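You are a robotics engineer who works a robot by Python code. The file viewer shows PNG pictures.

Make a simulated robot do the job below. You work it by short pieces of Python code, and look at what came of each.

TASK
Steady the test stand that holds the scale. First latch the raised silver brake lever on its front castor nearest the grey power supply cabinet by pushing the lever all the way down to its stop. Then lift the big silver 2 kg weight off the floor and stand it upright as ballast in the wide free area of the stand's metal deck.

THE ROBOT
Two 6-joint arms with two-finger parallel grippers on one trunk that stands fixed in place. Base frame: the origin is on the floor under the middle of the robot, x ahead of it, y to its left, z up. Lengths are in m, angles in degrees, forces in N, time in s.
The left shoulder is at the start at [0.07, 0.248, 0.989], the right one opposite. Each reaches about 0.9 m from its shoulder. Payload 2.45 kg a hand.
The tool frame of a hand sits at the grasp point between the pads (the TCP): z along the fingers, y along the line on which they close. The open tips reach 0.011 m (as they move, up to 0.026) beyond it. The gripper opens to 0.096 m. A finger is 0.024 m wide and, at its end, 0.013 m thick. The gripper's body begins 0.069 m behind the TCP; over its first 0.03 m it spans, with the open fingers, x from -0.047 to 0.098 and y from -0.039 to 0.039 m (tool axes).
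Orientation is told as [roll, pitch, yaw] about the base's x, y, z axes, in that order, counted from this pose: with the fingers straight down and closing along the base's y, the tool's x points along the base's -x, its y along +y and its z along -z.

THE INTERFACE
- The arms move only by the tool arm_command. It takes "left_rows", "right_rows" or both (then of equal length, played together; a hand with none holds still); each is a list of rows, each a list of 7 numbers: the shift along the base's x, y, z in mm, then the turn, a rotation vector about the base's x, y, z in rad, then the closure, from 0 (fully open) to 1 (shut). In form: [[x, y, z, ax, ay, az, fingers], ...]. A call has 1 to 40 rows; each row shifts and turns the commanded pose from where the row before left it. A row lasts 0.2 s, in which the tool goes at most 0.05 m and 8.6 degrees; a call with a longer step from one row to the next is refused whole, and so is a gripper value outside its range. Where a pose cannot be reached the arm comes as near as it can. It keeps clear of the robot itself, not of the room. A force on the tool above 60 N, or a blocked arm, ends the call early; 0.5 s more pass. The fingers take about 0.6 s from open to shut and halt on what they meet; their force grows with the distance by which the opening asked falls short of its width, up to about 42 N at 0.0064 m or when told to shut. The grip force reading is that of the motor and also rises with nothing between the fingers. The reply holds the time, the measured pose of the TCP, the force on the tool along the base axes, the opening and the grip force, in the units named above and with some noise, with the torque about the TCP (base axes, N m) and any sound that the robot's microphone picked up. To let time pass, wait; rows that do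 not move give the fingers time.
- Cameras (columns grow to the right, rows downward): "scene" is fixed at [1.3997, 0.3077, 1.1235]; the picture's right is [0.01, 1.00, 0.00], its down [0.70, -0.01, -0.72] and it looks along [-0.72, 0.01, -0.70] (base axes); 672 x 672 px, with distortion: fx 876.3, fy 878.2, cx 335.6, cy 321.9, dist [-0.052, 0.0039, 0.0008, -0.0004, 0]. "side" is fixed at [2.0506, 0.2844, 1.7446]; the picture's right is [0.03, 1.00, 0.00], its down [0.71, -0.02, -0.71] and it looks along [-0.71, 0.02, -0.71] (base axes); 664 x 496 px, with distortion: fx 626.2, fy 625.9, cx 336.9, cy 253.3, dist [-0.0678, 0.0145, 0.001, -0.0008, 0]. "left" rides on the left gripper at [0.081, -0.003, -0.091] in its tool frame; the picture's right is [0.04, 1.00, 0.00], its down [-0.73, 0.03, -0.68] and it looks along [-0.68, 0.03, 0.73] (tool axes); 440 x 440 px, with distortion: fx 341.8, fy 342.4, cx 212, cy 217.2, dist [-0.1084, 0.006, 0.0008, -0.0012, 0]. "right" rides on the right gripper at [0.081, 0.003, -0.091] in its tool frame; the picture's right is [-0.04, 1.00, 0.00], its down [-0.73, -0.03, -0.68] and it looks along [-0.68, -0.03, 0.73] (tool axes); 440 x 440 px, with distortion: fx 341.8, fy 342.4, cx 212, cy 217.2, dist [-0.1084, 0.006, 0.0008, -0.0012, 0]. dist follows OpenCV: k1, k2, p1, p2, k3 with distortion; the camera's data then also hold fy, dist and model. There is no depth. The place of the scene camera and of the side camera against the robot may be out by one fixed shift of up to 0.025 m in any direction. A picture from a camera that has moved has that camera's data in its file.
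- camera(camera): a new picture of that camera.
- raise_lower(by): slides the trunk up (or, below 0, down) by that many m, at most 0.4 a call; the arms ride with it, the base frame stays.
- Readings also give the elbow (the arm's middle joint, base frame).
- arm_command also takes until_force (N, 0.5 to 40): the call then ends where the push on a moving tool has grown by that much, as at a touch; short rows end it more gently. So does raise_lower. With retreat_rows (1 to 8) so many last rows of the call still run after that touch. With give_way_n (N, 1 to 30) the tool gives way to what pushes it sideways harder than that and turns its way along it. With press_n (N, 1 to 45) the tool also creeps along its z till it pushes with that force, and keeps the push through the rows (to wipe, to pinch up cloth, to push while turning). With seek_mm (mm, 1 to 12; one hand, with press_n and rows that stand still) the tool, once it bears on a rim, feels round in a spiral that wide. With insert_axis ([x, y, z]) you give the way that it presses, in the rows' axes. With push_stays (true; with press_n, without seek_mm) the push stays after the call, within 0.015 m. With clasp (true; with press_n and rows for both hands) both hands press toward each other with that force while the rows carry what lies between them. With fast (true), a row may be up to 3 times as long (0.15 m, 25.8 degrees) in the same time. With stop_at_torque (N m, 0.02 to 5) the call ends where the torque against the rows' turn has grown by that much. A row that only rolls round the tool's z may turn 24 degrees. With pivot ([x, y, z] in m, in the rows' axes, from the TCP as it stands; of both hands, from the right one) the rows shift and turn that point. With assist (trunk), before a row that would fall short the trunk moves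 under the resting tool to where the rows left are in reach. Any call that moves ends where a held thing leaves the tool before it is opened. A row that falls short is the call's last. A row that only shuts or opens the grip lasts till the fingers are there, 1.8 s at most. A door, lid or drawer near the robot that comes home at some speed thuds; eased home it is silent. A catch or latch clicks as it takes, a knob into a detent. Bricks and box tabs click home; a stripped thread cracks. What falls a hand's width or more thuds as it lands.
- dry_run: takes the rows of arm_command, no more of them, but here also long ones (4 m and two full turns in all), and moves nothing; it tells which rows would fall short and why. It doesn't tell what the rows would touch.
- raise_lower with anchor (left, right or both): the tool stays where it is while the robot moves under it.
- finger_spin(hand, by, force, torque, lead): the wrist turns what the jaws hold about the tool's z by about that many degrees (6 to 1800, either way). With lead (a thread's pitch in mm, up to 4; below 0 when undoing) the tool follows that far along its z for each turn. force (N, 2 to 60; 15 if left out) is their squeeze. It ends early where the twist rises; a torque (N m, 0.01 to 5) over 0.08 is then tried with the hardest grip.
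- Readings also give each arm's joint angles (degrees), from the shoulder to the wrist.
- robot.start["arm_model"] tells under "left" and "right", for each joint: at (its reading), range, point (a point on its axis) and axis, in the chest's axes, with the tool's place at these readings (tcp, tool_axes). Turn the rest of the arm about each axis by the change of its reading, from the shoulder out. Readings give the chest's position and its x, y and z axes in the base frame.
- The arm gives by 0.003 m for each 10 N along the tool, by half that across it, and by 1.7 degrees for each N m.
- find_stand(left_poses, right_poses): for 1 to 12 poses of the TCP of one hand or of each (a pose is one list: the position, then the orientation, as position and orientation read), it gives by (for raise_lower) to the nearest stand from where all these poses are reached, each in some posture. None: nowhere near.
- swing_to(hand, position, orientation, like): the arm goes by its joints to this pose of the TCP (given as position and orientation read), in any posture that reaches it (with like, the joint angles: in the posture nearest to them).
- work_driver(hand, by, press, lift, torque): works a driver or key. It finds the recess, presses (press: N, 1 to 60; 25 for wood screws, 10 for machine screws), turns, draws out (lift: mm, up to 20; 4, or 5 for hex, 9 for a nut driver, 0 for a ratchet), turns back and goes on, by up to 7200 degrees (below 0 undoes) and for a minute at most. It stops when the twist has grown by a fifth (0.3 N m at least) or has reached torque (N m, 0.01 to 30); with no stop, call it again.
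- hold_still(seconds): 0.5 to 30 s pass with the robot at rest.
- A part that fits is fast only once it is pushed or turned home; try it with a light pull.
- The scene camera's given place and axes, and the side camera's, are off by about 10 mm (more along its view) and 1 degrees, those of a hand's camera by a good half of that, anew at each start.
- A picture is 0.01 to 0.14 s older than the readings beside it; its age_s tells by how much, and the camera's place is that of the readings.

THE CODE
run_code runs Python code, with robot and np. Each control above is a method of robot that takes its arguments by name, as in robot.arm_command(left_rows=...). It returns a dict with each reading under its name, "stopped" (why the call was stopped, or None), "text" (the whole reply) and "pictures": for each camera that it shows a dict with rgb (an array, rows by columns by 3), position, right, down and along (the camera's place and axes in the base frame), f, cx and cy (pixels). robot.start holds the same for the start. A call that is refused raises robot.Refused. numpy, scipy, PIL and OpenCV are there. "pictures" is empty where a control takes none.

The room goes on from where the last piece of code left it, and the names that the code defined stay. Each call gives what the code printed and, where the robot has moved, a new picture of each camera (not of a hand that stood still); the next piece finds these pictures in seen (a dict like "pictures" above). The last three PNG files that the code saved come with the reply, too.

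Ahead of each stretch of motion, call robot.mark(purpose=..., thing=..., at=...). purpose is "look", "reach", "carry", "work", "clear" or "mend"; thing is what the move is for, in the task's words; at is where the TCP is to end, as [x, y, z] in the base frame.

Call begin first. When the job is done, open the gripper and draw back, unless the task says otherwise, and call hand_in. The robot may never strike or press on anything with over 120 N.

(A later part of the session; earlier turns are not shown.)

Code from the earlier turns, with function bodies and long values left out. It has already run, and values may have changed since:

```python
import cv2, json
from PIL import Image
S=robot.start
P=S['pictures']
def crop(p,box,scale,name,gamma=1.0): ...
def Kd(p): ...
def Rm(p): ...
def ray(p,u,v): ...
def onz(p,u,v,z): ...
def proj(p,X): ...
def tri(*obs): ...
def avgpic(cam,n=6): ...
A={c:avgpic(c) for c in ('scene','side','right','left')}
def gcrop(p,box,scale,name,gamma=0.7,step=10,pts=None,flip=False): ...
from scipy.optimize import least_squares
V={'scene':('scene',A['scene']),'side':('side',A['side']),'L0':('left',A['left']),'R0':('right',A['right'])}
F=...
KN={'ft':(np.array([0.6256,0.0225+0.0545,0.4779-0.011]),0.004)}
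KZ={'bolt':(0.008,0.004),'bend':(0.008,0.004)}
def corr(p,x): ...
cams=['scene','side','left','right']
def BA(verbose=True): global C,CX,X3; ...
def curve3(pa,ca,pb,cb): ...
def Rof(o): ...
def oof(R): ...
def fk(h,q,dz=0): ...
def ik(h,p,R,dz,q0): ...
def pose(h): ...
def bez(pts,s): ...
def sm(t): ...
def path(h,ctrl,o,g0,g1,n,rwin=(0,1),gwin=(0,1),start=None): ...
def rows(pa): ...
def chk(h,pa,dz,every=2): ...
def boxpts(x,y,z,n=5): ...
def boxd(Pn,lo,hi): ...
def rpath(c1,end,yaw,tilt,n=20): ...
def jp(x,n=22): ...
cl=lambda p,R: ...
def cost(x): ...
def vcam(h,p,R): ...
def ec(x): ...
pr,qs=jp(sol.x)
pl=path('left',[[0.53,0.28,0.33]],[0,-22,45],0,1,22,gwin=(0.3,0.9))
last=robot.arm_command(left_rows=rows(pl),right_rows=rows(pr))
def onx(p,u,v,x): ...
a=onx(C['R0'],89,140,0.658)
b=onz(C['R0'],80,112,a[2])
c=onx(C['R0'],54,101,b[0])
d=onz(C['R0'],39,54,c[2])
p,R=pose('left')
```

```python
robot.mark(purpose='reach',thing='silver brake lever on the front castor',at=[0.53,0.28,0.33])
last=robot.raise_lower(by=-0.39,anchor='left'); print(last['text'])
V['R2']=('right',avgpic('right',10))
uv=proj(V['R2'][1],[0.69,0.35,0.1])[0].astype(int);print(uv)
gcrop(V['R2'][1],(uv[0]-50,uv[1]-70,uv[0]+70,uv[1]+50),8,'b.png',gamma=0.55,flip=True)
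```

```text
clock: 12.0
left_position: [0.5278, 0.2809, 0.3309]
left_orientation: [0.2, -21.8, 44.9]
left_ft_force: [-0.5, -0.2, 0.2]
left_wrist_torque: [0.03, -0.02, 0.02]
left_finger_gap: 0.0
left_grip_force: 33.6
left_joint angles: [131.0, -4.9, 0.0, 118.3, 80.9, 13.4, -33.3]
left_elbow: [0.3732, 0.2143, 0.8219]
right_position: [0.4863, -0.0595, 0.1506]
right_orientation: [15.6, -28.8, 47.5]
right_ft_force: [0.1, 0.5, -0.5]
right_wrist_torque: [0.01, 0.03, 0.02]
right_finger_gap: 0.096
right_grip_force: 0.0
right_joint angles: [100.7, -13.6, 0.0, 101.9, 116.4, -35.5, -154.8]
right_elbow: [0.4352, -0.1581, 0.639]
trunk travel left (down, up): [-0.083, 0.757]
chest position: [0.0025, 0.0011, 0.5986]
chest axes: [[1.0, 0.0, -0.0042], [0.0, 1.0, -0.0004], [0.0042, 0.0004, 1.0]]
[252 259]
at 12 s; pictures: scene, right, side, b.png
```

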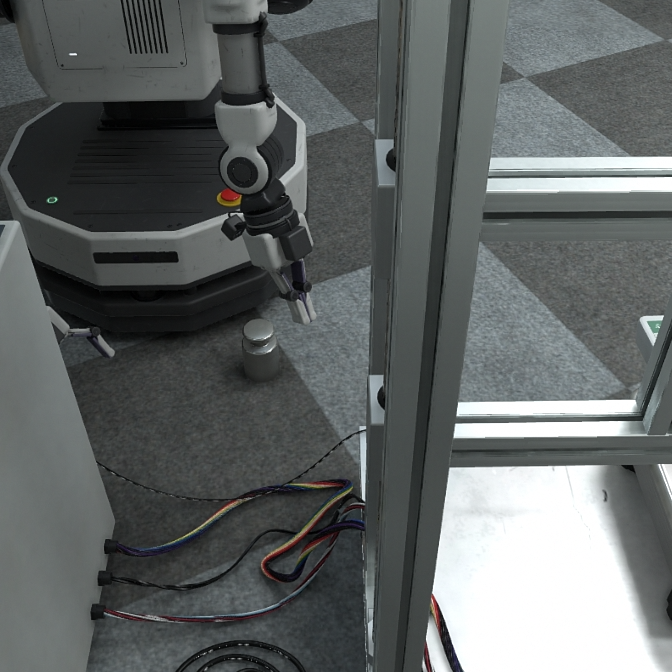

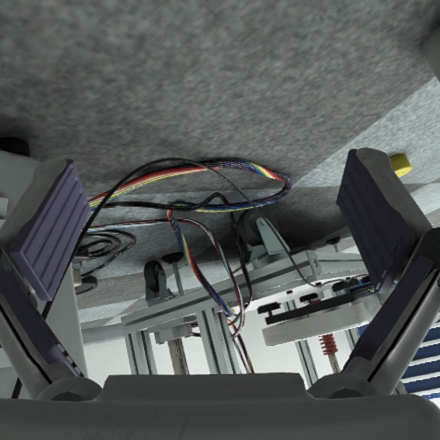

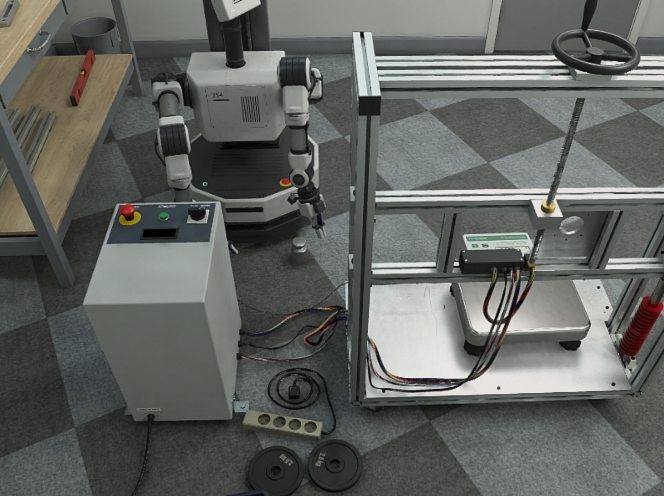

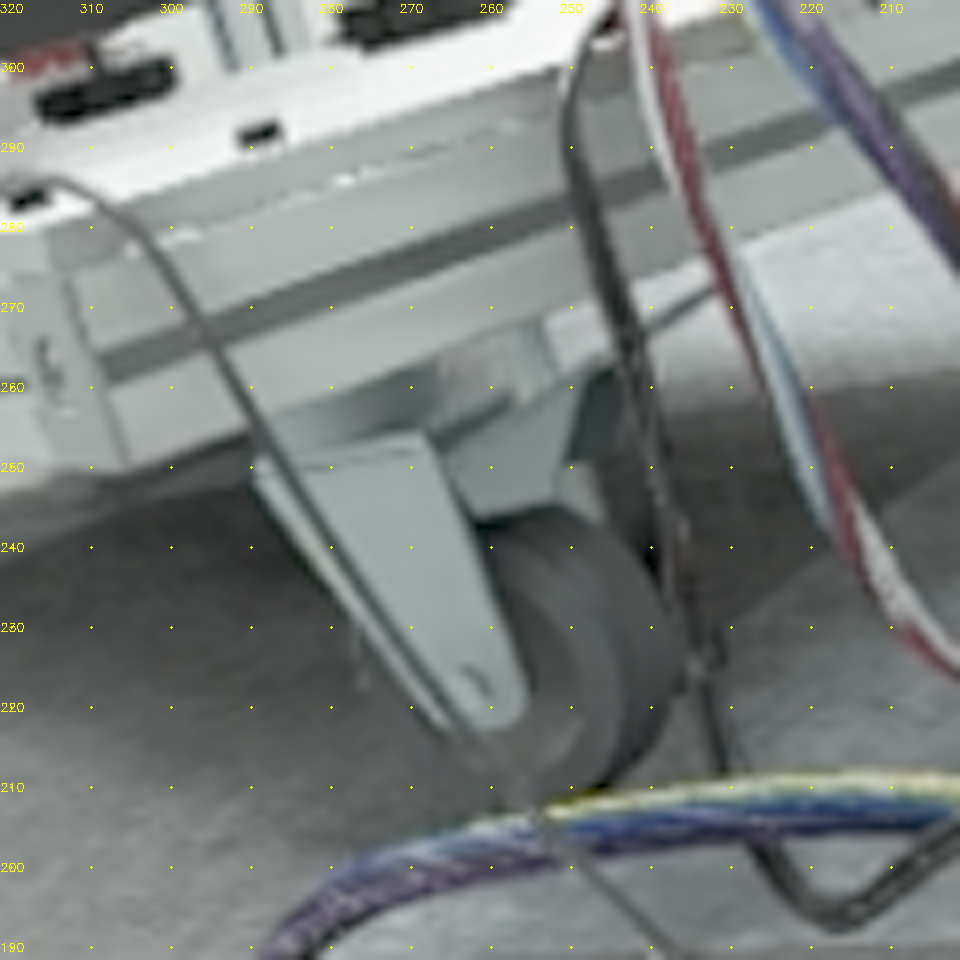

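```python
F['corner']['R2']=(315.8,280.3); F['cb']['R2']=(305.3,249.5); F['k2']['R2']=(289.3,292.5); F['axle']['R2']=(262.5,223.3)
BA()
o,r1=ray(C['R2'],264,253.5); o,r2=ray(C['R2'],232,272.3); nrm=np.cross(r1,r2); nrm/=np.linalg.norm(nrm); print(nrm)
def onpl(p,u,v):
    a,r=ray(p,u,v); return a+r*((o-a)@nrm)/(r@nrm)
for v,L in (('L1',[(168,86.5),(155,88),(143,88.5),(135,86),(130,85.5),(141,109),(130,113)]),('R1',[(208,75.5),(200,76.5),(194,78),(190,76.5),(186,77),(182,86),(181,91),(185,93)]),('L0',[(196,263),(192,264.5),(188,262),(184,255),(181,249),(190,245)]),('scene',[(337,509.5),(345,519)])):
    for q in L: print(v,q,onpl(C[v],*q))
print('black');blk=curve3(C['L0'],[(155,204),(170,212),(178,230),(181,250),(185,266),(192,283),(198,293)],C['scene'],[(240,558),(255,537),(270,530),(300,532),(315,532),(330,524),(336,513),(342,502),(350,495),(358,497),(364,502)])
print(proj(C['R2'],blk),proj(C['L1'],blk))
print('wire');wire=curve3(C['L0'],[(80,184.5),(105,185.5),(130,191.5),(150,202),(170,222),(180,234),(190,242.5),(197,244.5)],C['scene'],[(96,461),(120,477),(150,489),(180,497),(210,500),(240,498),(260,494),(280,487),(300,475),(320,460),(340,442),(350,435),(364,429.5)])
# rectified top views of the lever plane
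xs=np.linspace(0.76,0.64,480); ys=np.linspace(0.39,0.30,360)
G=np.array([[x,y,o[2]-(nrm[0]*(x-o[0])+nrm[1]*(y-o[1]))/nrm[2]] for x in xs for y in ys])
ims=[]
for v in ('L0','L1','R1'):
    uv=proj(C[v],G).reshape(480,360,2).astype(np.float32)
    im=cv2.remap(V[v][1]['rgb'].astype(np.float32),uv[...,0],uv[...,1],cv2.INTER_CUBIC); im=np.ascontiguousarray(np.clip((im-20)*2.2,0,255).astype(np.uint8))
    for i in range(0,480,40):
        cv2.putText(im,'%.2f'%xs[i],(0,i+4),0,0.35,(255,0,0),1)
        for j in range(0,360,40): cv2.circle(im,(j,i),1,(255,255,0),-1)
    for j in range(40,360,40): cv2.putText(im,'%.2f'%ys[j],(j-12,475),0,0.35,(255,0,0),1)
    ims.append(im)
Image.fromarray(np.hstack(ims)).save('a.png')
gcrop(avgpic('scene'),(200,130,340,340),5,'b.png',gamma=0.6)
```

```text
scene [ 9.8 -7.3  4.3] [-0.4  -0.12  0.28]
side [-1.4 -8.1 22.5] [ 0.13 -0.28  0.64]
left [ 6.4  2.8 -3.2] [ 0.66  0.16 -0.05]
right [2.  1.2 5.7] [ 0.21 -0.11 -0.05]
s1 [1.046 0.105 0.037] {'L0': 0.3, 'R0': 0.3, 'side': 0.1}
s2 [1.055 0.152 0.037] {'L0': 0.2, 'R0': 0.1, 'side': 0.1}
s3 [1.065 0.199 0.037] {'L0': 0.1, 'R0': 0.1, 'side': 0.1}
s4 [1.075 0.246 0.037] {'L0': 0.1, 'R0': 0.1, 'side': 0.1}
p1 [1.205 0.146 0.022] {'L0': 0.3, 'R0': 0.2, 'side': 0.1}
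p2 [1.187 0.318 0.022] {'L0': 0.3, 'R0': 0.3, 'side': 0.1}
bolt [0.979 0.033 0.005] {'L0': 0.4, 'R0': 0.5, 'side': 0.4}
g1 [0.721 0.02  0.049] {'R0': 0.2, 'side': 0.2, 'scene': 0.2}
g2 [0.77  0.02  0.047] {'R0': 0.1, 'side': 0.3, 'scene': 0.1}
g3 [0.821 0.02  0.049] {'R0': 0.1, 'side': 0.3, 'scene': 0.1}
wt [0.337 0.201 0.098] {'L0': 0.0, 'scene': 0.1, 'side': 0.2}
corner [0.601 0.364 0.165] {'L0': 0.3, 'scene': 0.4, 'L1': 0.4, 'R1': 0.8, 'R2': 0.3}
scr [1.035 0.462 0.169] {'L0': 0.2, 'side': 0.2}
bend [0.725 0.225 0.007] {'L0': 0.4, 'R0': 0.2, 'scene': 0.4, 'side': 0.9}
ft [0.632 0.076 0.462] {'scene': 0.2, 'side': 0.2}
k1 [0.619 0.419 0.169] {'L0': 0.4, 'L1': 0.1, 'R1': 0.3}
k2 [0.656 0.381 0.171] {'L0': 0.6, 'L1': 0.2, 'R1': 0.2, 'R2': 0.3}
k3 [0.746 0.382 0.17 ] {'L0': 0.4, 'L1': 0.4, 'R1': 0.3}
cb [0.601 0.364 0.117] {'L0': 0.3, 'L1': 0.2, 'R1': 1.1, 'R2': 0.5}
tile [0.606 0.394 0.   ] {'L0': 0.8, 'R1': 0.5}
axle [0.668 0.39  0.042] {'L1': 0.5, 'R1': 1.3, 'R2': 0.4}
tip [0.533 0.288 0.3  ] {'L1': 0.2, 'scene': 0.9, 'side': 0.4}
[ 0.151 -0.236 -0.96 ]
L1 (168, 86.5) [0.678 0.373 0.098]
L1 (155, 88) [0.687 0.362 0.102]
L1 (143, 88.5) [0.694 0.351 0.105]
L1 (135, 86) [0.695 0.341 0.108]
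L1 (130, 85.5) [0.697 0.337 0.11 ]
L1 (141, 109) [0.722 0.369 0.105]
L1 (130, 113) [0.734 0.362 0.109]
R1 (208, 75.5) [0.679 0.382 0.095]
R1 (200, 76.5) [0.688 0.364 0.101]
R1 (194, 78) [0.696 0.352 0.105]
R1 (190, 76.5) [0.696 0.338 0.109]
R1 (186, 77) [0.701 0.33  0.112]
R1 (182, 86) [0.723 0.343 0.112]
R1 (181, 91) [0.735 0.353 0.111]
R1 (185, 93) [0.737 0.37  0.108]
L0 (196, 263) [0.734 0.362 0.109]
L0 (192, 264.5) [0.737 0.354 0.111]
L0 (188, 262) [0.728 0.346 0.112]
L0 (184, 255) [0.709 0.339 0.111]
L0 (181, 249) [0.693 0.333 0.11 ]
L0 (190, 245) [0.686 0.35  0.104]
scene (337, 509.5) [0.704 0.33  0.112]
scene (345, 519) [0.719 0.341 0.112]
black
(155, 204) [297. 532.] (array([0.671, 0.273, 0.006]), [0.0002, 0.0002])
(170, 212) [319. 530.] (array([0.678, 0.305, 0.022]), [0.0, 0.0])
(178, 230) [333. 519.] (array([0.688, 0.325, 0.064]), [0.0, 0.0])
(181, 250) [339. 508.] (array([0.698, 0.333, 0.107]), [0.0, 0.0])
(185, 266) [346. 498.] (array([0.706, 0.343, 0.14 ]), [0.0, 0.0])
(192, 283) [357. 497.] (array([0.722, 0.357, 0.167]), [0.0, 0.0])
(198, 293) [364. 502.] (array([0.738, 0.366, 0.178]), [0.0019, 0.0019])
[[218.648 195.161]
 [229.367 208.946]
 [237.928 236.168]
 [242.901 263.808]
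 [247.513 284.265]
 [248.091 301.844]
 [245.097 309.84 ]] [[108.931 -24.812]
 [127.556   6.633]
 [131.536  45.801]
 [127.199  82.806]
 [126.383 113.557]
 [125.521 146.099]
 [123.617 163.909]]
wire
(80, 184.5) [203. 499.] (array([0.619, 0.128, 0.014]), [0.0002, 0.0002])
(105, 185.5) [236. 498.] (array([0.618, 0.179, 0.016]), [0.0002, 0.0002])
(130, 191.5) [271. 490.] (array([0.617, 0.233, 0.034]), [0.0001, 0.0001])
(150, 202) [299. 476.] (array([0.614, 0.275, 0.066]), [0.0002, 0.0002])
(170, 222) [327. 454.] (array([0.613, 0.317, 0.118]), [0.0001, 0.0001])
(180, 234) [341. 441.] (array([0.613, 0.336, 0.146]), [0.0001, 0.0001])
(190, 242.5) [353. 434.] (array([0.614, 0.354, 0.164]), [0.0001, 0.0001])
(197, 244.5) [361. 430.] (array([0.613, 0.365, 0.169]), [0.0001, 0.0001])
at 12 s; pictures: a.png, b.png
```

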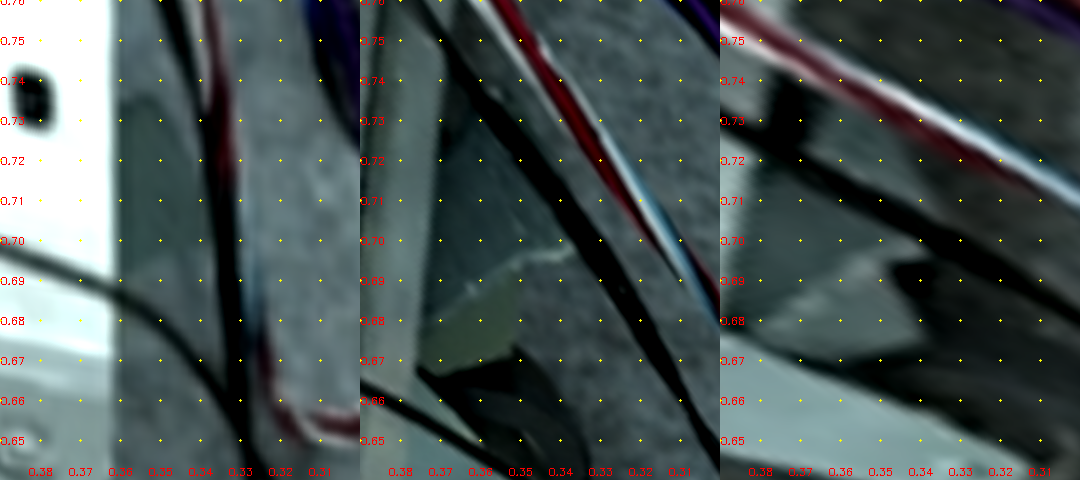

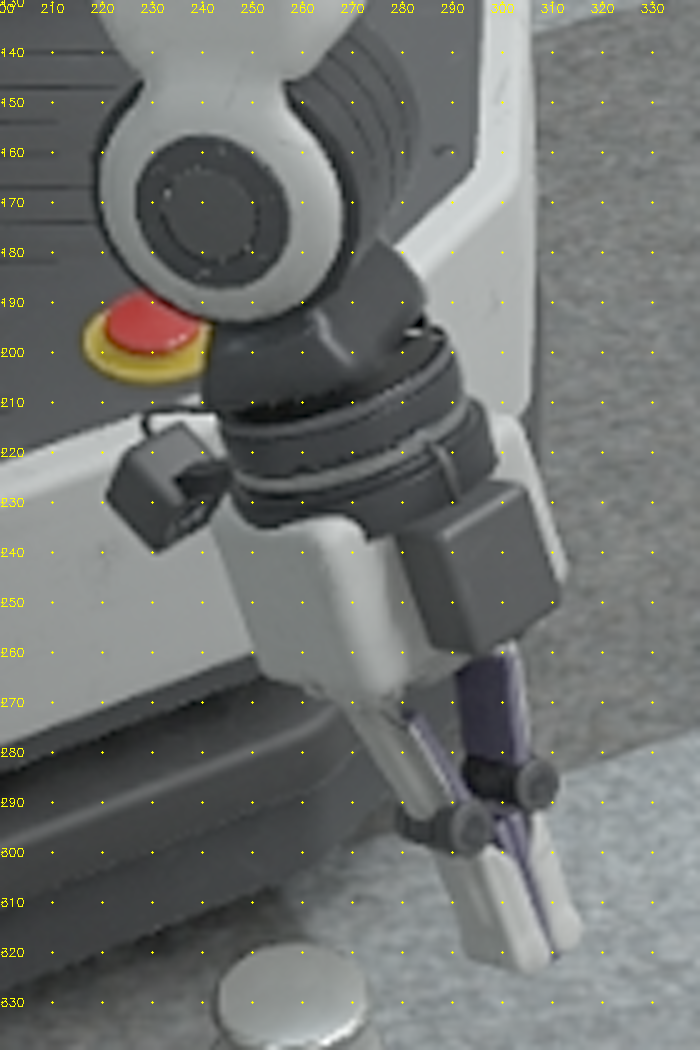

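```python
def tilted(yaw,tx,ty):
    z=np.array([np.tan(np.radians(tx)),np.tan(np.radians(ty)),-1]); z/=np.linalg.norm(z)
    d=np.array([np.cos(np.radians(yaw)),np.sin(np.radians(yaw)),0]); y=np.cross(d,z); y/=np.linalg.norm(y)
    return np.c_[np.cross(y,z),y,z]
RL=tilted(90,16,16); print(RL,oof(RL))
tipc=np.array([0.711,0.348,0.115]); hov=tipc-RL[:,2]*(0.026+0.05)
pl=path('left',[hov-RL[:,2]*0.07,hov],oof(RL),1,1,14); q=chk('left',pl,-0.39,1)
for dzz in (0,-0.02,-0.04,-0.05):
    q,e=ik('left',tipc-RL[:,2]*0.026+[0,0,dzz],RL,-0.39,q); print(q.round(),e)
print(robot.dry_run(left_rows=rows(pl)+[[*(RL[:,2]*50),0,0,0,1],[0,0,-45,0,0,0,1]])['text'])
gcrop(A['left'],(0,140,440,320),3,'a.png',step=20)
gcrop(A['right'],(0,130,440,320),3,'b.png',step=20)
```

```text
[[ 0.073 -0.961  0.266]
 [-0.964  0.     0.266]
 [-0.255 -0.276 -0.927]] [-16.565 -14.799  94.345]
0 [0.528 0.281 0.331] [131.  -5.   0. 118.  83.  13. -36.] 0.0 el [0.374 0.217 0.819] wr [0.474 0.226 0.523]
1 [0.532 0.282 0.329] [130.  -4.   0. 117.  84.  14. -37.] 0.0 el [0.376 0.219 0.816] wr [0.478 0.227 0.52 ]
2 [0.543 0.284 0.322] [128.  -4.   0. 114.  88.  14. -39.] 0.0 el [0.382 0.223 0.808] wr [0.489 0.229 0.514]
3 [0.56  0.287 0.312] [126.  -3.   0. 110.  93.  14. -43.] 0.0 el [0.391 0.229 0.795] wr [0.506 0.233 0.504]
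4 [0.58  0.292 0.3  ] [123.  -2.   0. 105. 100.  15. -46.] 0.0 el [0.401 0.236 0.778] wr [0.526 0.237 0.491]
5 [0.601 0.297 0.285] [120.  -1.   0. 100. 107.  16. -50.] 0.0 el [0.411 0.242 0.758] wr [0.547 0.242 0.477]
6 [0.622 0.302 0.27 ] [116.  -0.   0.  94. 113.  17. -52.] 0.0 el [0.42  0.247 0.737] wr [0.568 0.247 0.462]
7 [0.641 0.307 0.254] [113.   1.   0.  88. 119.  18. -54.] 0.0 el [0.428 0.252 0.715] wr [0.586 0.252 0.446]
8 [0.657 0.312 0.239] [109.   1.   0.  83. 124.  19. -55.] 0.0 el [0.434 0.255 0.694] wr [0.602 0.257 0.431]
9 [0.669 0.316 0.225] [106.   2.   0.  78. 128.  20. -55.] 0.0 el [0.438 0.259 0.675] wr [0.615 0.261 0.416]
10 [0.678 0.32  0.212] [104.   2.   0.  74. 130.  20. -54.] 0.0 el [0.441 0.261 0.657] wr [0.624 0.265 0.403]
11 [0.685 0.323 0.201] [102.   2.   0.  71. 132.  21. -52.] 0.0 el [0.443 0.263 0.643] wr [0.63  0.268 0.392]
12 [0.688 0.326 0.193] [100.   3.   0.  68. 133.  21. -51.] 0.0 el [0.444 0.264 0.633] wr [0.634 0.271 0.384]
13 [0.69  0.327 0.187] [ 99.   3.   0.  67. 134.  21. -50.] 0.0 el [0.445 0.265 0.627] wr [0.635 0.272 0.379]
14 [0.691 0.328 0.185] [ 99.   3.   0.  67. 134.  21. -49.] 0.0 el [0.445 0.266 0.625] wr [0.636 0.273 0.377]
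[ 90.   4.   0.  54. 141.  23. -57.] 1.868057942842339e-11
[ 86.   4.   0.  50. 142.  24. -58.] 1.8195921240327903e-13
[ 83.   4.   0.  46. 144.  24. -60.] 1.5730711539395576e-11
[ 81.   4.   0.  43. 145.  25. -61.] 5.026896280742581e-15
max step 26.2 5.0
every row is in reach
at 12 s; pictures: scene, side, a.png, b.png
```

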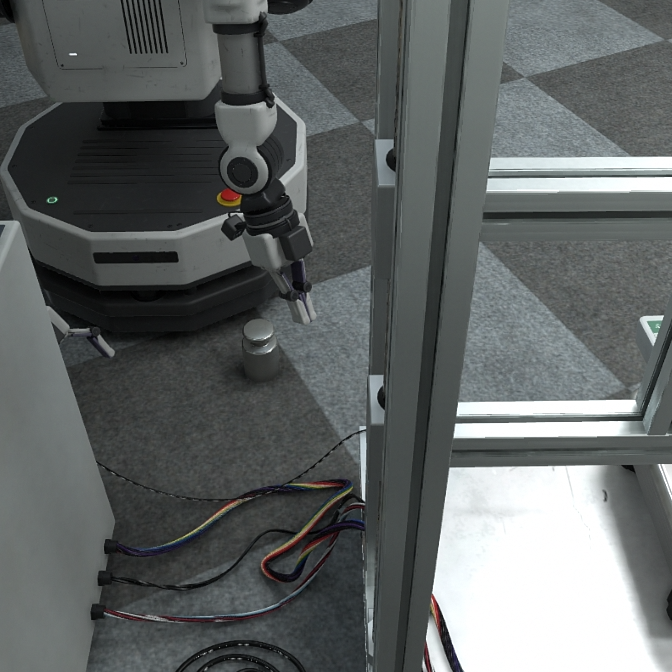

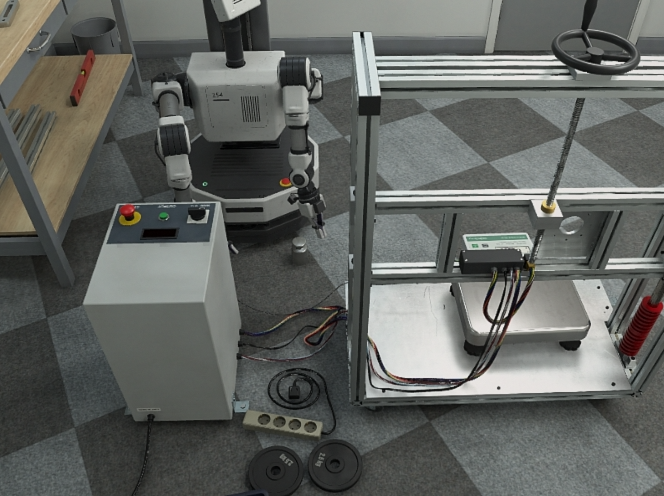

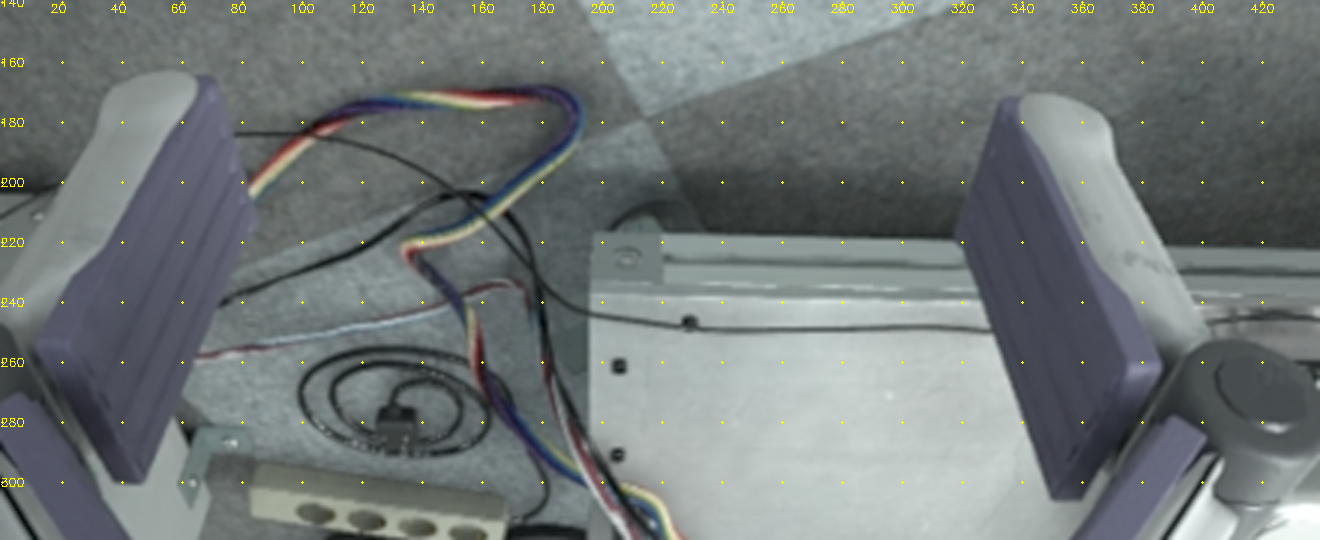

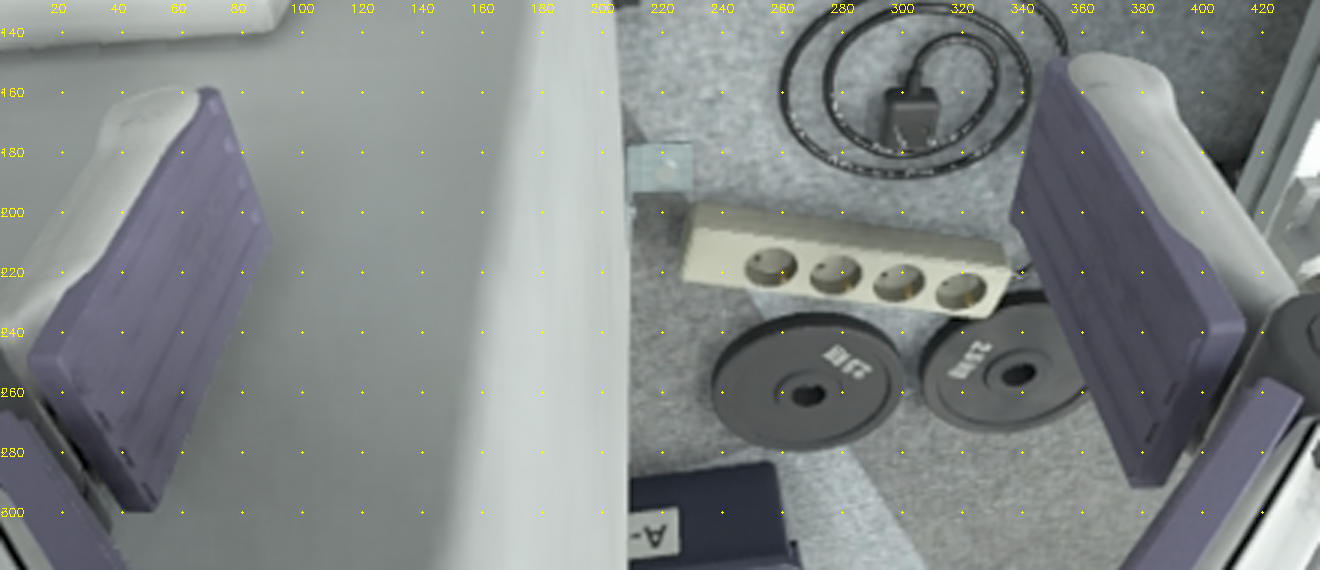

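```python
SY={'L0':[((71,164.5),(333,171.5)),((85.5,214),(317.5,219.5)),((46,299.5),(350,305.5)),((23,255),(374.5,262.5))],
    'R0':[((72.5,159),(349,149)),((90,209),(336,201)),((50.5,299.5),(376.5,291)),((20,248),(403,238))]}
NT={}
for h,v in (('left','L0'),('right','R0')):
    p,R=np.array(S[h+'_position']),Rof(S[h+'_orientation']); c=dict(P[h]); c.pop('rgb')
    c['position']=R.T@(np.array(P[h]['position'])-p); c['right'],c['down'],c['along']=Rm(P[h])@R; NT[v]=c; print(c['position'],Rm(c))
def BA(verbose=True):
    global CX,X3,C,FT
    names=list(F)
    X0=[tri(*[(V[v][1],*uv) for v,uv in F[n].items()])[0] for n in names]
    def res(x):
        cx={c:x[6*i:6*i+6] for i,c in enumerate(cams)}
        Cc={v:corr(p,cx[c]) for v,(c,p) in V.items()}
        r=[]
        for c in cams:
            s=(0.018,0.015) if c in('scene','side') else (0.004,0.008)
            r+=list(cx[c][:3]/s[0])+list(cx[c][3:]/s[1])
        for i,n in enumerate(names):
            X=x[24+3*i:27+3*i]
            for v,uv in F[n].items(): r+=list((proj(Cc[v],X)[0]-uv)/0.8)
            if n in KN: r+=list((X-KN[n][0])/KN[n][1])
            if n in KZ: r.append((X[2]-KZ[n][0])/KZ[n][1])
        ft=x[-12:].reshape(4,3)
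        for v in SY:
            c=dict(NT[v]); c['position']=np.array([0.081,-0.003 if v=='L0' else 0.003,-0.091]); c=corr(c,cx[V[v][0]])
            for k,(a,b) in enumerate(SY[v]): r+=list(((proj(c,[ft[k]*[1,-1,1],ft[k]])-[a,b])/1.5).ravel())
        r+=list((ft[:,1]-0.048)/0.001)+[(ft[0,0]+ft[1,0])/0.003,(ft[0,2]-ft[1,2])/0.002,(ft[0,2]-0.010)/0.002]
        return np.array(r)
    s=least_squares(res,np.r_[np.zeros(24),np.ravel(X0),[.01,.048,.01,-.01,.048,.01,-.012,.048,-.03,.012,.048,-.03]],loss='soft_l1',x_scale=0.01)
    x=s.x; CX={c:x[6*i:6*i+6] for i,c in enumerate(cams)}; FT=x[-12:].reshape(4,3)
    C={v:corr(p,CX[c]) for v,(c,p) in V.items()}
    X3={n:x[24+3*i:27+3*i] for i,n in enumerate(names)}
    for c in cams: print(c,np.round(CX[c][:3]*1000,1),np.round(np.degrees(CX[c][3:]),2))
    for n in names[10:]: print(n,np.round(X3[n]*1000,1),{v:round(float(np.linalg.norm(proj(C[v],X3[n])[0]-uv)),1) for v,uv in F[n].items()})
    print(FT)
F.pop('tip')
robot.mark(purpose='reach',thing='silver brake lever on the front castor',at=hov.tolist())
last=robot.arm_command(left_rows=rows(pl)); print(last['text'])
V['L2']=('left',avgpic('left',8)); V['R3']=('right',avgpic('right',8)); sc=avgpic('scene')
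BA()
gcrop(V['L2'][1],(60,0,380,260),3.3,'a.png',gamma=0.6,flip=True,step=20)
gcrop(V['R3'][1],(200,210,330,340),7.5,'b.png',gamma=0.55,flip=True)
gcrop(sc,(290,420,400,550),7.5,'c.png',gamma=0.6)
```

```text
[ 0.082 -0.002 -0.088] [[ 0.039  0.999 -0.002]
 [-0.734  0.027 -0.679]
 [-0.678  0.028  0.734]]
[ 0.081  0.004 -0.09 ] [[-0.038  0.999  0.001]
 [-0.736 -0.028 -0.677]
 [-0.676 -0.027  0.736]]
max step 26.2 5.0
clock: 15.3
left_position: [0.6918, 0.3271, 0.1861]
left_orientation: [-16.7, -14.9, 94.3]
left_ft_force: [-0.1, -0.4, -0.8]
left_wrist_torque: [-0.02, -0.03, -0.01]
left_finger_gap: 0.0
left_grip_force: 33.8
left_joint angles: [99.2, 2.5, 0.0, 67.7, 132.2, 20.9, -46.9]
left_elbow: [0.4462, 0.2653, 0.6254]
right_position: [0.4863, -0.0595, 0.1504]
right_orientation: [15.5, -28.8, 47.5]
right_ft_force: [-0.3, 0.2, -0.3]
right_wrist_torque: [0.0, 0.0, 0.0]
right_finger_gap: 0.096
right_grip_force: 0.0
right_joint angles: [100.7, -13.6, 0.0, 101.9, 116.5, -35.5, -155.0]
right_elbow: [0.4352, -0.1581, 0.639]
left joints allow a turn about the tool's z of: [120.0, -220.0]
trunk travel left (down, up): [-0.083, 0.757]
chest position: [0.0028, 0.0013, 0.5986]
chest axes: [[1.0, 0.0, -0.0047], [0.0, 1.0, -0.0006], [0.0047, 0.0006, 1.0]]
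scene [11.7 -9.3  7.4] [-0.32 -0.01 -0.1 ]
side [  2.9 -10.2  31.1] [ 0.18 -0.13  0.38]
left [ 3.5 -0.9 -2.1] [ 0.98  0.12 -0.2 ]
right [0.3 5.8 5.4] [-0.17 -0.12 -0.02]
wt [335.9 200.3  97.8] {'L0': 0.0, 'scene': 0.2, 'side': 0.3}
corner [601.1 361.1 165.2] {'L0': 0.7, 'scene': 0.6, 'L1': 0.1, 'R1': 0.5, 'R2': 0.9}
scr [1033.6  458.6  171.2] {'L0': 0.1, 'side': 0.1}
bend [724.1 223.    8.1] {'L0': 0.5, 'R0': 0.1, 'scene': 0.8, 'side': 0.9}
ft [629.6  76.5 462.9] {'scene': 0.2, 'side': 0.2}
k1 [619.5 416.1 168.8] {'L0': 0.7, 'L1': 0.3, 'R1': 0.6}
k2 [656.8 377.9 170.5] {'L0': 1.0, 'L1': 0.2, 'R1': 0.4, 'R2': 0.4}
k3 [745.4 379.2 169.7] {'L0': 0.4, 'L1': 0.3, 'R1': 0.1}
cb [602.  361.6 117.1] {'L0': 0.3, 'L1': 0.3, 'R1': 1.1, 'R2': 0.2}
tile [606.3 391.5   0.1] {'L0': 0.9, 'R1': 0.6}
axle [669.1 388.1  42.6] {'L1': 0.5, 'R1': 1.4, 'R2': 0.6}
[[ 0.011  0.048  0.009]
 [-0.012  0.048  0.009]
 [-0.009  0.048 -0.034]
 [ 0.013  0.048 -0.035]]
at 15 s; pictures: scene, left, side, a.png, b.png, c.png
```

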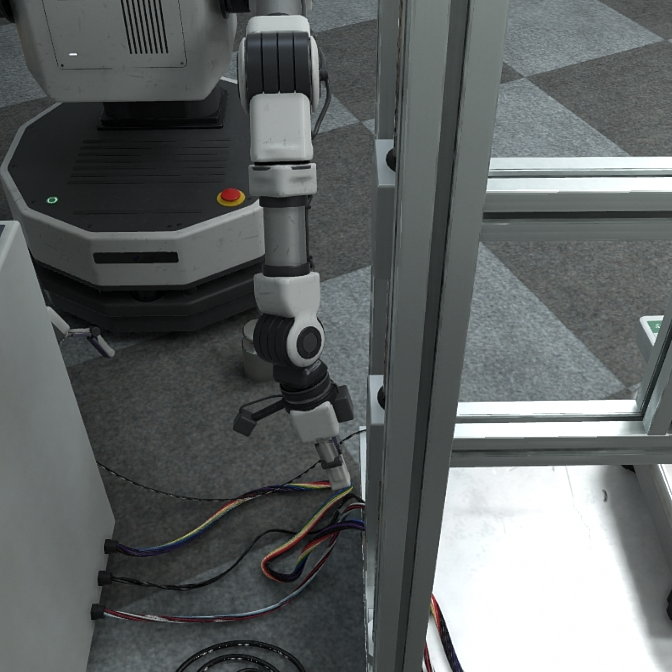

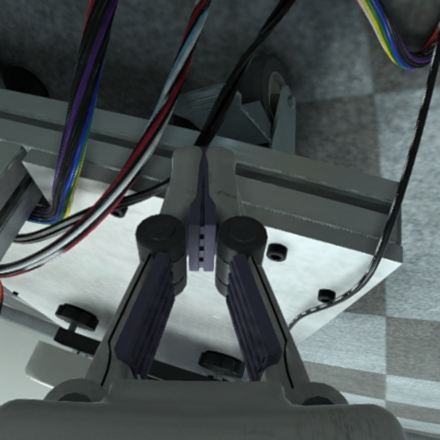

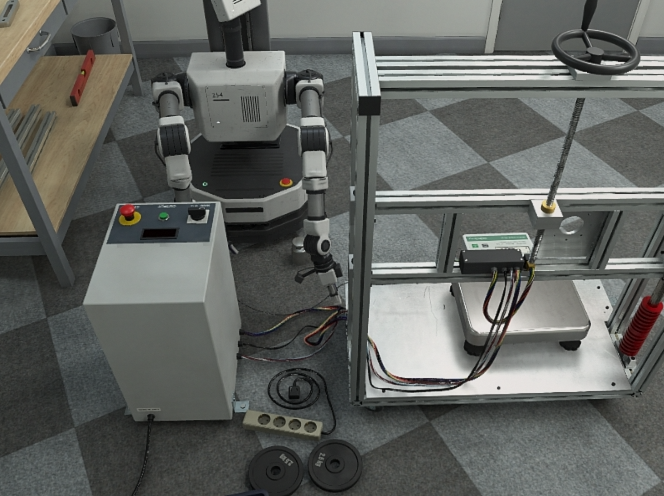

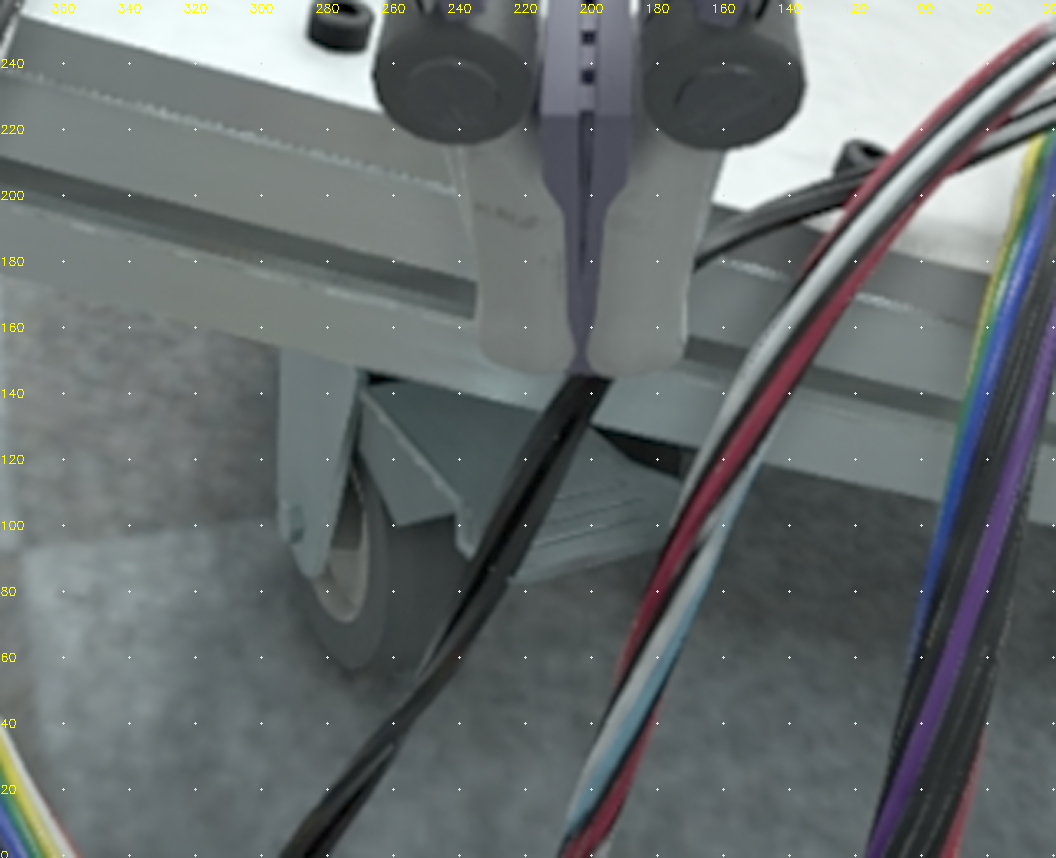

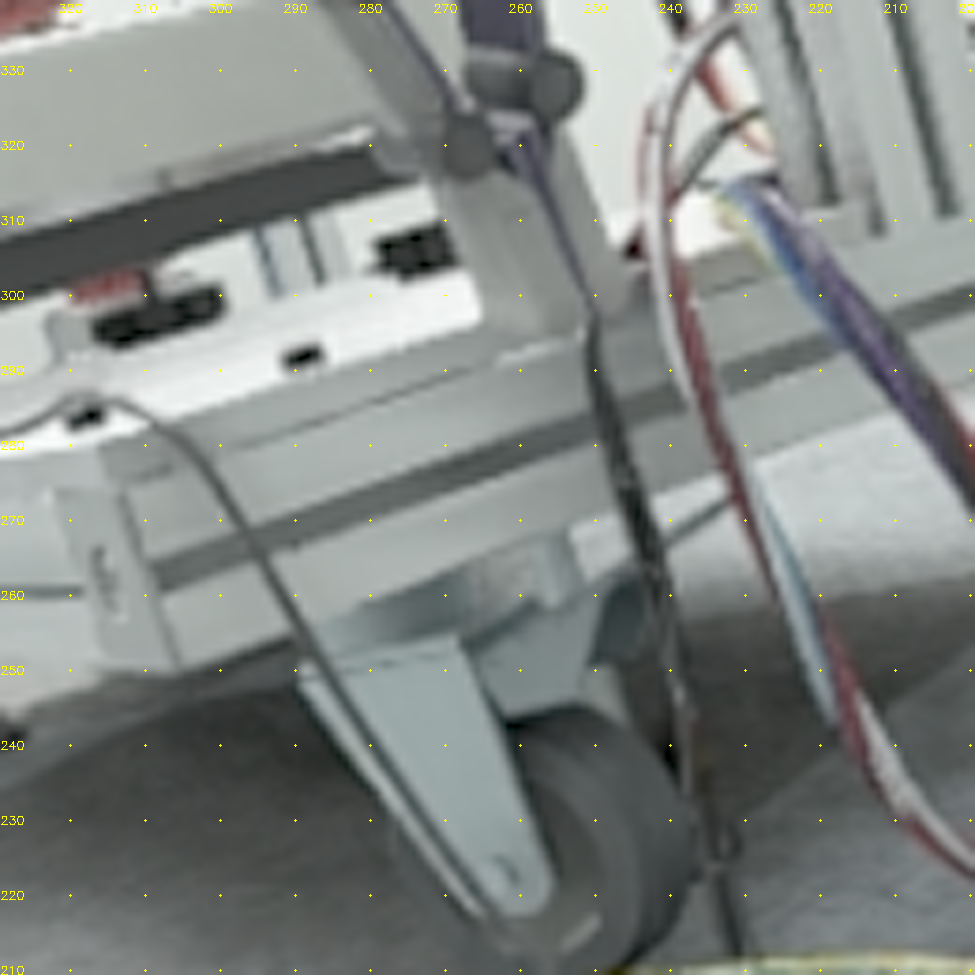

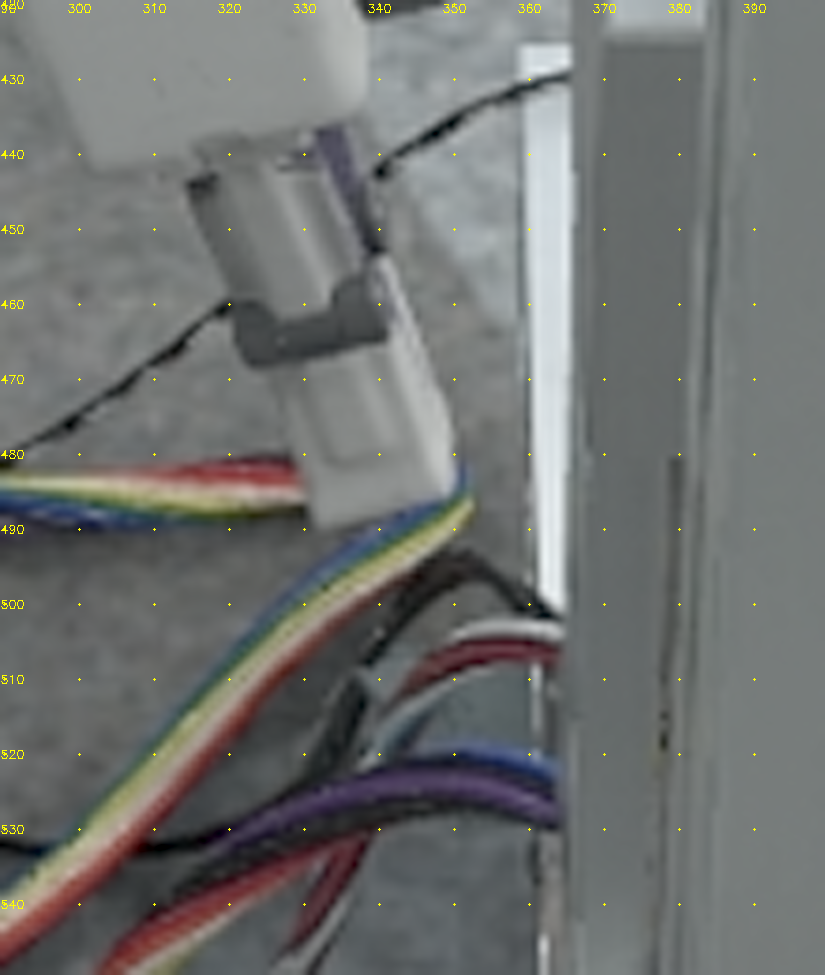

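```python
F['corner']['L2']=(402.5,263); F['k2']['L2']=(276,255); F['cb']['L2']=(398,181); F['axle']['L2']=(291,101); F['tile']['L2']=(372,93)
F['notch']={'L2':(239.5,108),'L1':(143,88.5),'R1':(194,78)}
F['lc']={'L2':(224,83),'scene':(337.5,509.5)}
BA()
o,r1=ray(C['R2'],264,253.5); o,r2=ray(C['R2'],232,272.3); nrm=np.cross(r1,r2); nrm/=np.linalg.norm(nrm)
for q in [(267,140),(239.5,108),(238,92),(224,84),(200,89),(177,96),(172,114),(187,119)]: print(q,onpl(C['L2'],*q))
p,R=pose('left'); print('tip',p+R[:,2]*0.026)
print('finger edge',onz(C['scene'],350.5,483,0.165),onz(C['scene'],331,488,0.16),'frame',onz(C['scene'],360.3,483,0.165))
gcrop(V['L2'][1],(150,40,310,170),6,'a.png',gamma=0.55,flip=True)
```

```text
scene [ 10.7 -10.    9.7] [-0.3  -0.03 -0.05]
side [  2.6 -10.1  33. ] [ 0.16 -0.13  0.38]
left [ 3.5 -1.3 -2.6] [ 0.93  0.12 -0.21]
right [0.3 5.5 5. ] [-0.23 -0.11 -0.03]
wt [335.  200.   97.3] {'L0': 0.0, 'scene': 0.1, 'side': 0.3}
corner [600.2 360.3 165. ] {'L0': 1.0, 'scene': 0.7, 'L1': 0.3, 'R1': 0.7, 'R2': 0.9, 'L2': 0.2}
scr [1032.5  458.4  170.6] {'L0': 0.1, 'side': 0.2}
bend [723.1 223.    7.9] {'L0': 0.5, 'R0': 0.2, 'scene': 0.9, 'side': 0.9}
ft [629.6  76.5 463.1] {'scene': 0.2, 'side': 0.2}
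k1 [619.4 416.1 167.9] {'L0': 0.7, 'L1': 0.4, 'R1': 0.6}
k2 [656.4 377.6 169.7] {'L0': 1.0, 'L1': 0.3, 'R1': 0.2, 'R2': 0.4, 'L2': 0.1}
k3 [745.2 379.  168.8] {'L0': 0.4, 'L1': 0.4, 'R1': 0.2}
cb [602.  361.5 115.6] {'L0': 0.3, 'L1': 0.1, 'R1': 1.3, 'R2': 0.3, 'L2': 0.3}
tile [606.2 392.4   0.1] {'L0': 0.6, 'R1': 1.4, 'L2': 0.3}
axle [668.  386.4  42.4] {'L1': 1.1, 'R1': 1.3, 'R2': 0.5, 'L2': 0.3}
notch [694.8 348.9 104.4] {'L2': 0.1, 'L1': 0.4, 'R1': 0.5}
lc [702.6 328.7 112.5] {'L2': 0.0, 'scene': 0.1}
[[ 0.012  0.048  0.009]
 [-0.012  0.048  0.009]
 [-0.009  0.048 -0.034]
 [ 0.013  0.048 -0.034]]
(267, 140) [0.677 0.377 0.095]
(239.5, 108) [0.695 0.348 0.105]
(238, 92) [0.696 0.335 0.109]
(224, 84) [0.703 0.33  0.111]
(200, 89) [0.715 0.336 0.111]
(177, 96) [0.728 0.344 0.111]
(172, 114) [0.733 0.361 0.108]
(187, 119) [0.725 0.365 0.106]
tip [0.699 0.334 0.162]
finger edge [0.697 0.346 0.165] [0.701 0.32  0.16 ] frame [0.697 0.359 0.165]
at 15 s; pictures: a.png
```

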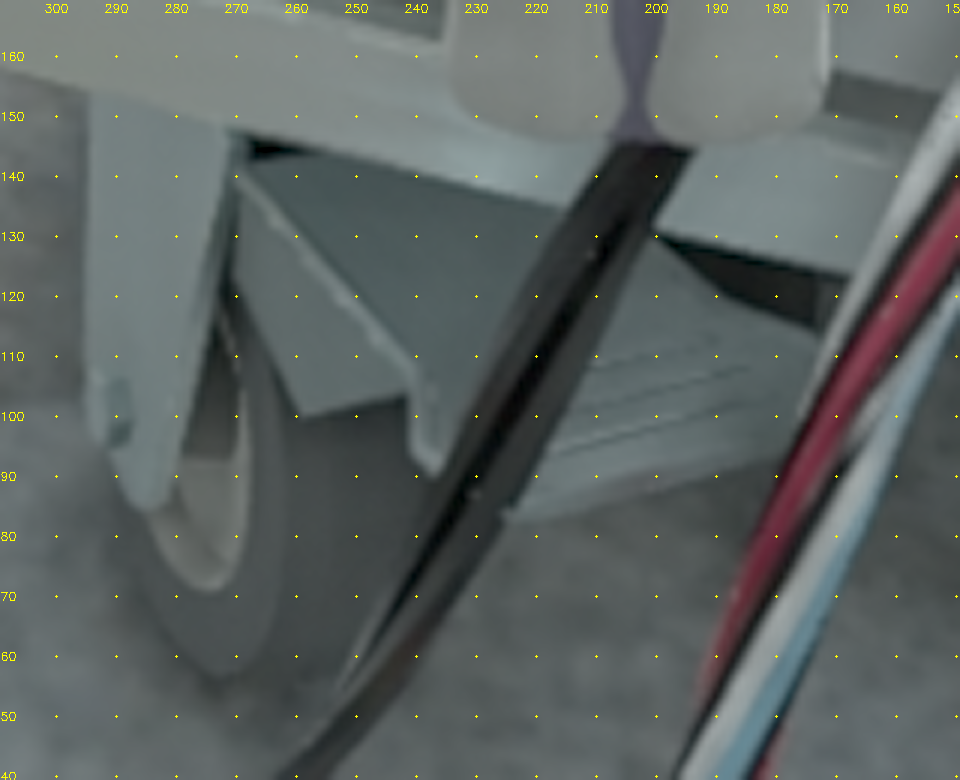

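```python
robot.mark(purpose='reach',thing='silver brake lever on the front castor',at=[0.704,0.338,0.138])
last=robot.arm_command(left_rows=[[4,3.4,-14,0,0,0,1]]*3+[[0.5,1,-7,0,0,0,1]],until_force=4); print(last['text'])
def views():
    global l_,r_,s_
    l_,r_,s_=avgpic('left',5),avgpic('right',8),avgpic('scene',5)
    gcrop(l_,(60,40,380,300),3.3,'a.png',gamma=0.6,flip=True,step=20)
    gcrop(r_,(200,200,330,330),7.5,'b.png',gamma=0.55,flip=True)
    gcrop(s_,(290,420,400,550),7.5,'c.png',gamma=0.6)
views()
```

```text
clock: 16.7
left_position: [0.6946, 0.3298, 0.1762]
left_orientation: [-16.8, -15.1, 94.3]
left_ft_force: [-0.1, -2.5, 1.0]
left_wrist_torque: [-0.05, -0.04, -0.03]
left_finger_gap: 0.0
left_grip_force: 33.6
left_joint angles: [97.5, 2.7, 0.0, 65.4, 133.1, 21.1, -48.1]
left_elbow: [0.4478, 0.2657, 0.62]
right_position: [0.4864, -0.0595, 0.1503]
right_orientation: [15.6, -28.8, 47.5]
right_ft_force: [0.4, 0.4, 0.2]
right_wrist_torque: [-0.02, 0.02, 0.0]
right_finger_gap: 0.096
right_grip_force: 0.1
right_joint angles: [100.7, -13.6, 0.0, 101.9, 116.5, -35.5, -154.9]
right_elbow: [0.4352, -0.1581, 0.639]
left joints allow a turn about the tool's z of: [120.0, -220.0]
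trunk travel left (down, up): [-0.084, 0.756]
chest position: [0.0027, 0.0012, 0.5985]
chest axes: [[1.0, 0.0, -0.0045], [0.0, 1.0, -0.0005], [0.0045, 0.0005, 1.0]]
stopped in row 2 (left hand): the force on the tool changed by as much as was asked; the commanded pose now lies on the row's line, as far along as the tool got
at 17 s; pictures: scene, left, side, a.png, b.png, c.png
```

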